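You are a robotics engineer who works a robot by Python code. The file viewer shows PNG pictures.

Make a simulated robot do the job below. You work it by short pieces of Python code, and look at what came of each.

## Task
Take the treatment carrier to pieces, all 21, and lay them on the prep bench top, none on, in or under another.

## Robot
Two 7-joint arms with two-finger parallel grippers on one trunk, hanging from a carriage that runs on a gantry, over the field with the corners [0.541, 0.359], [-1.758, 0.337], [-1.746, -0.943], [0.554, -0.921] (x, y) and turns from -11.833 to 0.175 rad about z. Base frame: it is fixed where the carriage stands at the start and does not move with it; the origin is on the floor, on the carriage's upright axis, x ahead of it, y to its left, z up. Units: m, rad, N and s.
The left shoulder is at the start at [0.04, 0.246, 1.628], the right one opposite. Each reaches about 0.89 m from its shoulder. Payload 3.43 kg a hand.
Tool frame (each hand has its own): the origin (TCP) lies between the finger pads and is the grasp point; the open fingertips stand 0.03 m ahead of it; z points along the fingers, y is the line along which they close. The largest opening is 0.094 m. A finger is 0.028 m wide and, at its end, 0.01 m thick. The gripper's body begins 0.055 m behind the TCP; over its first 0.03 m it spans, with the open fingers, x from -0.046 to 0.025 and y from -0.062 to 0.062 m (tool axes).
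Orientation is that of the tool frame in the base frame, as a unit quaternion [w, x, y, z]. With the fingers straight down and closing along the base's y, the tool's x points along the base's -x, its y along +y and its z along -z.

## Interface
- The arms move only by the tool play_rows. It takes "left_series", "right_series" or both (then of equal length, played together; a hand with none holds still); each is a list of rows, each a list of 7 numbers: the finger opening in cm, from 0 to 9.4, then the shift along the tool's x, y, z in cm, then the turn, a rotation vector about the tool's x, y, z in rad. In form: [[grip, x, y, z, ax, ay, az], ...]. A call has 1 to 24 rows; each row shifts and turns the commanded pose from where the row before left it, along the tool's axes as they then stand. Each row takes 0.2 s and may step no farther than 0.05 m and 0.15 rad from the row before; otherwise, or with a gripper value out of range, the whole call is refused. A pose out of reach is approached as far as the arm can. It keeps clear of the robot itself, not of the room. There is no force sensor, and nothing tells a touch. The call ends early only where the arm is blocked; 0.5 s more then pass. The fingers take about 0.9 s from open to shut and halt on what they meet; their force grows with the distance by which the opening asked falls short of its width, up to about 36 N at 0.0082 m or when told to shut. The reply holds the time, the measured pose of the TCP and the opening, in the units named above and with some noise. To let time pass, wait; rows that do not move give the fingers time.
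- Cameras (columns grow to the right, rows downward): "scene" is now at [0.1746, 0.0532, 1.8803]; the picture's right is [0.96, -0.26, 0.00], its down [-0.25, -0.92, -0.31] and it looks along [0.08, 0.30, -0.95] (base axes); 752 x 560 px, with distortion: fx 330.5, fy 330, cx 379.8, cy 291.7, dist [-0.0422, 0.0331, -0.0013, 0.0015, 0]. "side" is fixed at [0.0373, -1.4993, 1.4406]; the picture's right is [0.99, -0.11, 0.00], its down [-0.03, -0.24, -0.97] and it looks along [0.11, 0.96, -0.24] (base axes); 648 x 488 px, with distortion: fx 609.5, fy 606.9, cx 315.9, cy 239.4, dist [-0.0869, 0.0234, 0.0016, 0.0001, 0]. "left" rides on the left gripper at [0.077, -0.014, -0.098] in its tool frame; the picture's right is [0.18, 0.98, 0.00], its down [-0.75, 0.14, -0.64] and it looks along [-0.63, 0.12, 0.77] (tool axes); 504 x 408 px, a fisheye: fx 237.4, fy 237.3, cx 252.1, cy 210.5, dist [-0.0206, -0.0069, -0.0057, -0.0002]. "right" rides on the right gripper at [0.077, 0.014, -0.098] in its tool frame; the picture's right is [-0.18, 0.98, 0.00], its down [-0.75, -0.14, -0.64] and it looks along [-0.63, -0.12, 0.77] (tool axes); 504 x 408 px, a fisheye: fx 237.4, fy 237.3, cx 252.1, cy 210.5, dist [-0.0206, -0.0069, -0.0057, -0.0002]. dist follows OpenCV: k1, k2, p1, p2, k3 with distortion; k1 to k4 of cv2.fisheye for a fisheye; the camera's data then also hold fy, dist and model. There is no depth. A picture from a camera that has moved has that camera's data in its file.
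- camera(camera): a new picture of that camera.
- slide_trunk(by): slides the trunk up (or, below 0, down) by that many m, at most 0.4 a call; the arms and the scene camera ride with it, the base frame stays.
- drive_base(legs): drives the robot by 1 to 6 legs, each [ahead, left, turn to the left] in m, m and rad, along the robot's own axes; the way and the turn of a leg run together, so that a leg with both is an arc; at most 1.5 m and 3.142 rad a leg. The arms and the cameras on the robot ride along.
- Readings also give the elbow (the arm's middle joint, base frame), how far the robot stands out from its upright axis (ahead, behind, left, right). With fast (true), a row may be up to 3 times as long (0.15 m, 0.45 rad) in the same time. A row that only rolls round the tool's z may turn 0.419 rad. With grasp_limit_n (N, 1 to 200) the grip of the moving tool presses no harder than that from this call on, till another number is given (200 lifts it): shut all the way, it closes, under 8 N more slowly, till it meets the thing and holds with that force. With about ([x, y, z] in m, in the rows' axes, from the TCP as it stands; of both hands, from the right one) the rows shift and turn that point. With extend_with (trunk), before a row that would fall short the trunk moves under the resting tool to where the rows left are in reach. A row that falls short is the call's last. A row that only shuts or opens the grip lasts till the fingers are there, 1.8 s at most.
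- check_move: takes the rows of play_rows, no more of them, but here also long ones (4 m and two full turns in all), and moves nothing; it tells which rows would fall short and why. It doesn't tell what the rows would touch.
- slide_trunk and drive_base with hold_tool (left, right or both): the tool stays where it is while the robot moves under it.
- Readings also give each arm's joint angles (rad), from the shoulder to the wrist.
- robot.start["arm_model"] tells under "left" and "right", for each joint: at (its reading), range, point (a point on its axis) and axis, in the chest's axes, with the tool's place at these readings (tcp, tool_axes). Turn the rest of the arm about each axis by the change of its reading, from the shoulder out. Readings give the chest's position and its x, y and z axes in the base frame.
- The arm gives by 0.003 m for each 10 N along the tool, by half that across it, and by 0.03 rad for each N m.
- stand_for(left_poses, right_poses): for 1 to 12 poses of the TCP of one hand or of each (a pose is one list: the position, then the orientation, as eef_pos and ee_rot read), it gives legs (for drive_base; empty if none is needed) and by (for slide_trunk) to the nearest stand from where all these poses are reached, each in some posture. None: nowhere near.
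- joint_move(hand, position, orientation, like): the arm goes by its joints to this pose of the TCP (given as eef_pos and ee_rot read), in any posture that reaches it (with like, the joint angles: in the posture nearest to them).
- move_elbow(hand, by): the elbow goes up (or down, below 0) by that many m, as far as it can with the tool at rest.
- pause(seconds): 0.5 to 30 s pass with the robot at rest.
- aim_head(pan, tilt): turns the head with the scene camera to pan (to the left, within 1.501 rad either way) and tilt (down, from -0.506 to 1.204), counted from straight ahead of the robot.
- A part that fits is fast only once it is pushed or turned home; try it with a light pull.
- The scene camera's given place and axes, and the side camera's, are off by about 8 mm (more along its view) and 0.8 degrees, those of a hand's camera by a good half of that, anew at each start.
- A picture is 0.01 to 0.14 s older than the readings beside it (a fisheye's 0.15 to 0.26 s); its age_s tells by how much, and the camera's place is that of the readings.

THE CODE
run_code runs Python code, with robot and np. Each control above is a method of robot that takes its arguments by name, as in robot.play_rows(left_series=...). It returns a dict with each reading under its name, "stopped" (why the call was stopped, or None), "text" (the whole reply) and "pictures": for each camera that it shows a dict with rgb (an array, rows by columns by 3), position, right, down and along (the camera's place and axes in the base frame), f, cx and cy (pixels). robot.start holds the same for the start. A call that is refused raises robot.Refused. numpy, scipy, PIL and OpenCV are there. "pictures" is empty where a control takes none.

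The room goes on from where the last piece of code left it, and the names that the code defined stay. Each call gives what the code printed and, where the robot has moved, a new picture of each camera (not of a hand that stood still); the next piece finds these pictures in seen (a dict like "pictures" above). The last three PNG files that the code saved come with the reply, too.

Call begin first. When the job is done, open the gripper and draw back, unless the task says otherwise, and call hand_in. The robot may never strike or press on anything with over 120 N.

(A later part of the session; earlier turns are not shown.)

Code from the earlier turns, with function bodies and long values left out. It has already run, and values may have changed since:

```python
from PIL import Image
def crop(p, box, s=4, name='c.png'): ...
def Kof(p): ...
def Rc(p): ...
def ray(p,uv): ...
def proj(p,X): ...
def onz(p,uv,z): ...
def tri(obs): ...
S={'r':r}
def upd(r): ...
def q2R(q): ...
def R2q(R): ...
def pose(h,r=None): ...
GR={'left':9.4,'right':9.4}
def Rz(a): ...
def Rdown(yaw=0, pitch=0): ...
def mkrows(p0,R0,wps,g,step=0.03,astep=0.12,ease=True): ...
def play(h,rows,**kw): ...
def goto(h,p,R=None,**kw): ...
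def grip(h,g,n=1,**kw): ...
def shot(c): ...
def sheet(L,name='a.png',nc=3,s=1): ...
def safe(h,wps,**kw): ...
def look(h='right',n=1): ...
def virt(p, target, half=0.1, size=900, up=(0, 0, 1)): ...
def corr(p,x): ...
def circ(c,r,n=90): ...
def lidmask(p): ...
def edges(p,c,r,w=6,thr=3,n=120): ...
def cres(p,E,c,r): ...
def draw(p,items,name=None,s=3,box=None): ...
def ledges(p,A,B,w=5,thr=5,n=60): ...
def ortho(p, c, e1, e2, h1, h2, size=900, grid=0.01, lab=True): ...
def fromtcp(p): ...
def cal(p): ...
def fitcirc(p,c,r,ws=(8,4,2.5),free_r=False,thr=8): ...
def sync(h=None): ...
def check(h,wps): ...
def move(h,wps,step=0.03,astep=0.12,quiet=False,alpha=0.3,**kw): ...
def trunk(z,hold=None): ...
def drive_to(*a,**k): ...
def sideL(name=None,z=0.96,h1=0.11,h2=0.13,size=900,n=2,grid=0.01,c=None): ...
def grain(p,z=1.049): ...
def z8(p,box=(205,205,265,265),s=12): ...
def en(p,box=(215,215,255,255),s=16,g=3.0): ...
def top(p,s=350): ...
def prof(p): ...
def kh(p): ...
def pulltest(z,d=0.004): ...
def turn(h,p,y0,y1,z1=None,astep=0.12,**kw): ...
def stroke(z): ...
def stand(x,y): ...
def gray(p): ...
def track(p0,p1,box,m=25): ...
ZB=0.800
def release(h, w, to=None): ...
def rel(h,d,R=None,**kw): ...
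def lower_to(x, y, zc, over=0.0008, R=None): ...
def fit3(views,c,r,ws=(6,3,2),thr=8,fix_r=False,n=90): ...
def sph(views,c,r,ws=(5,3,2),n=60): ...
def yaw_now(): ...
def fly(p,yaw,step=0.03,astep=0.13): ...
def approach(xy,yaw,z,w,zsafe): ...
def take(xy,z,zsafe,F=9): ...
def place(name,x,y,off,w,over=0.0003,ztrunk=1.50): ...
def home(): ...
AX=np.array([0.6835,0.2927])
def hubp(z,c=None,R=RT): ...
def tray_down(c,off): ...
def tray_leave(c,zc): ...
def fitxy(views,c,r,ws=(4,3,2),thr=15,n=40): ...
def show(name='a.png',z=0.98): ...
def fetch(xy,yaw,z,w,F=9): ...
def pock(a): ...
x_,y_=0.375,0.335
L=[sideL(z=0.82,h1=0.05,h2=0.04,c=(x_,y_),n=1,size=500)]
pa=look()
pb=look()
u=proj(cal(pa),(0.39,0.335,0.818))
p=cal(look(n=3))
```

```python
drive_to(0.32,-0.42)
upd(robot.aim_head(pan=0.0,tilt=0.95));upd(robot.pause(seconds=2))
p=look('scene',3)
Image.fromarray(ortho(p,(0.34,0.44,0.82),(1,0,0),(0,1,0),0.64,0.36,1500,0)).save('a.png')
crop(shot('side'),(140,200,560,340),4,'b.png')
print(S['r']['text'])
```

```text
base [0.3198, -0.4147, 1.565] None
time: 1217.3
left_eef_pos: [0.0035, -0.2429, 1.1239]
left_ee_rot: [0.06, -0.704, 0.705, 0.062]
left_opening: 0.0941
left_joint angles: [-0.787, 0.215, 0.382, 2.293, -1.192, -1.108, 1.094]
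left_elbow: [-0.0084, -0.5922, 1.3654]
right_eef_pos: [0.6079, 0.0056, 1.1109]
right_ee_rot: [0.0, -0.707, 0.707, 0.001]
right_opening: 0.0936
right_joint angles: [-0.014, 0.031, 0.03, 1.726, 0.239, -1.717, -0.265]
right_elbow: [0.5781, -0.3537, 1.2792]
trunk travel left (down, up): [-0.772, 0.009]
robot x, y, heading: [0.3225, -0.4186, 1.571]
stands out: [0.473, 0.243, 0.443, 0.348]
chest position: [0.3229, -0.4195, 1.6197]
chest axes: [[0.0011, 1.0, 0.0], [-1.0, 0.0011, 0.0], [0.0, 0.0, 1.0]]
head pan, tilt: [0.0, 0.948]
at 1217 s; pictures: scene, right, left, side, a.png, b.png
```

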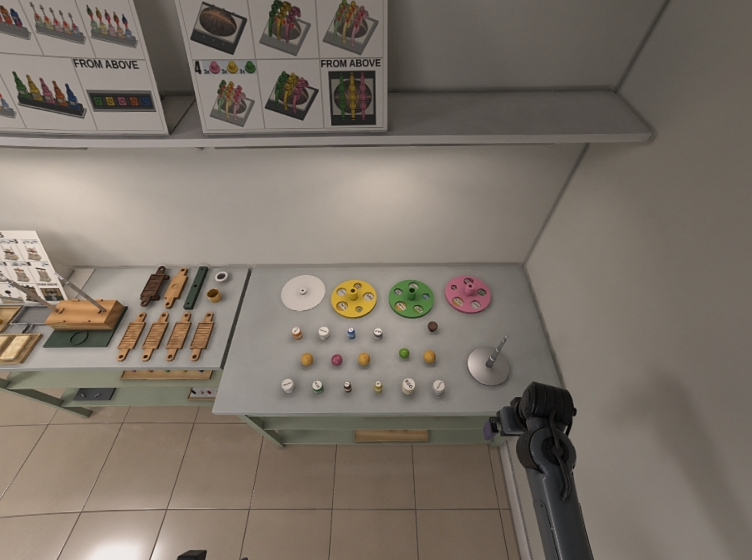

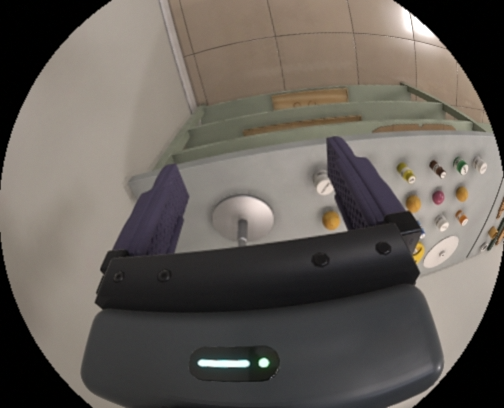

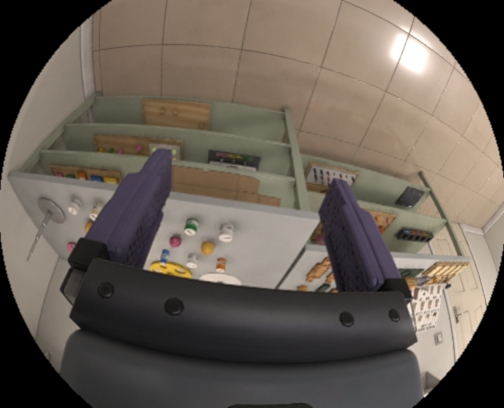

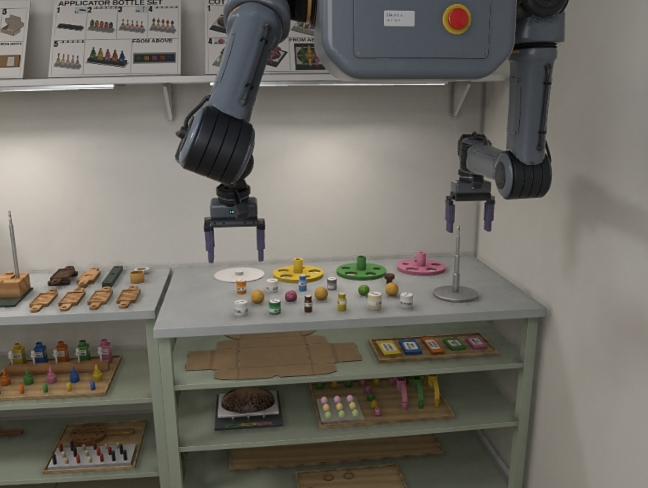

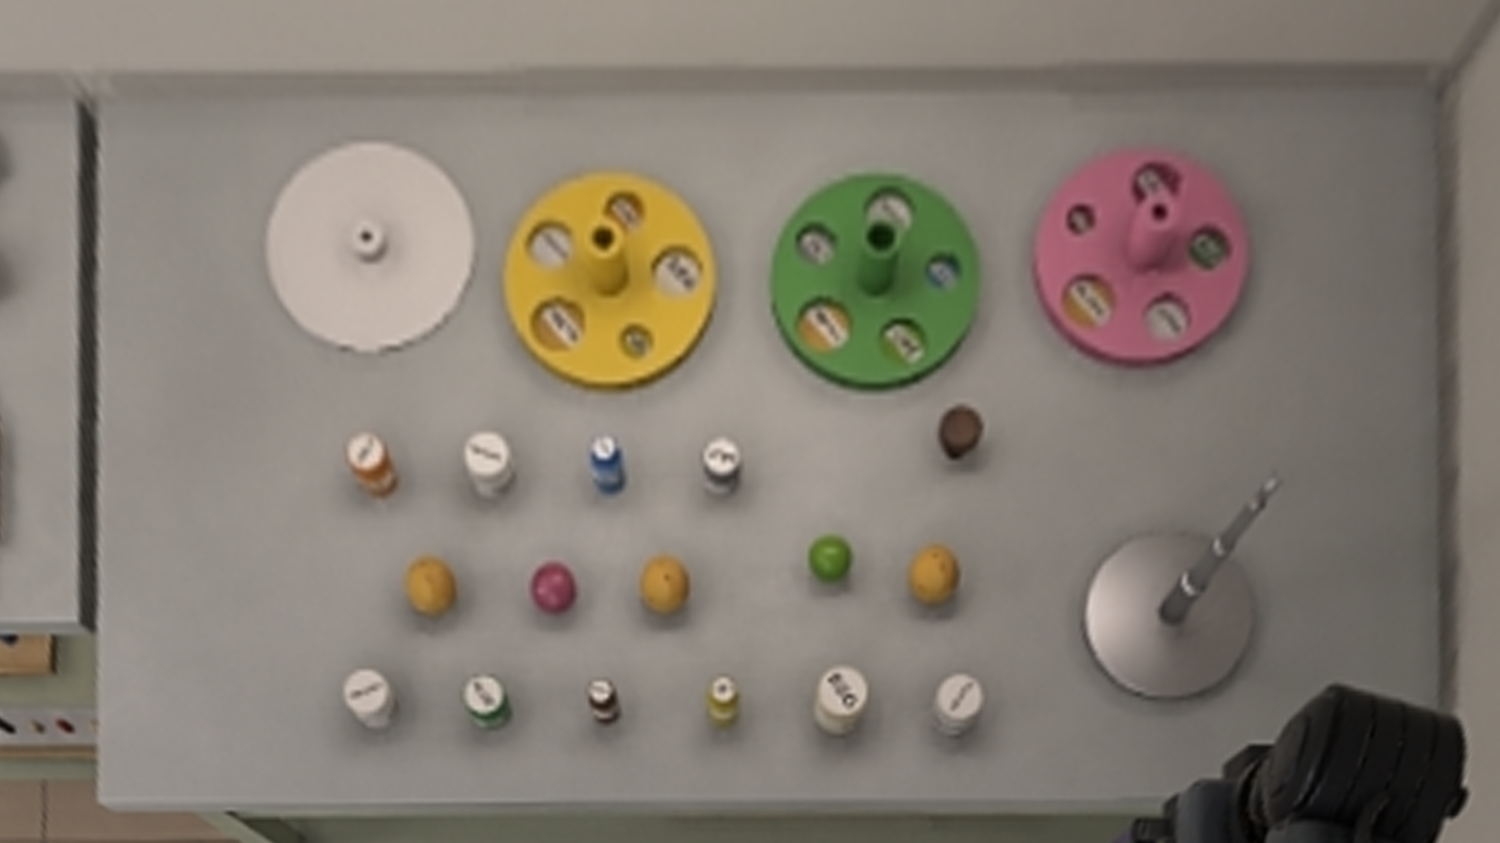

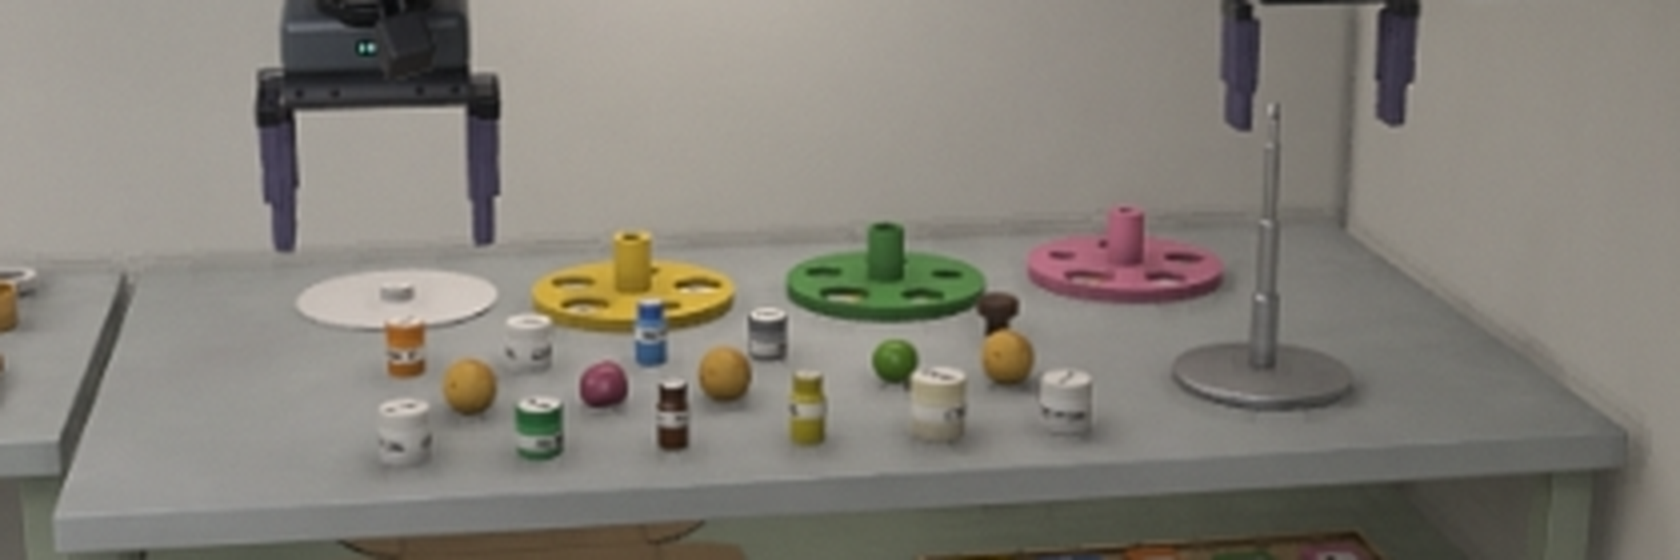

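Request:
hand_in()

```text
Handed in.
```

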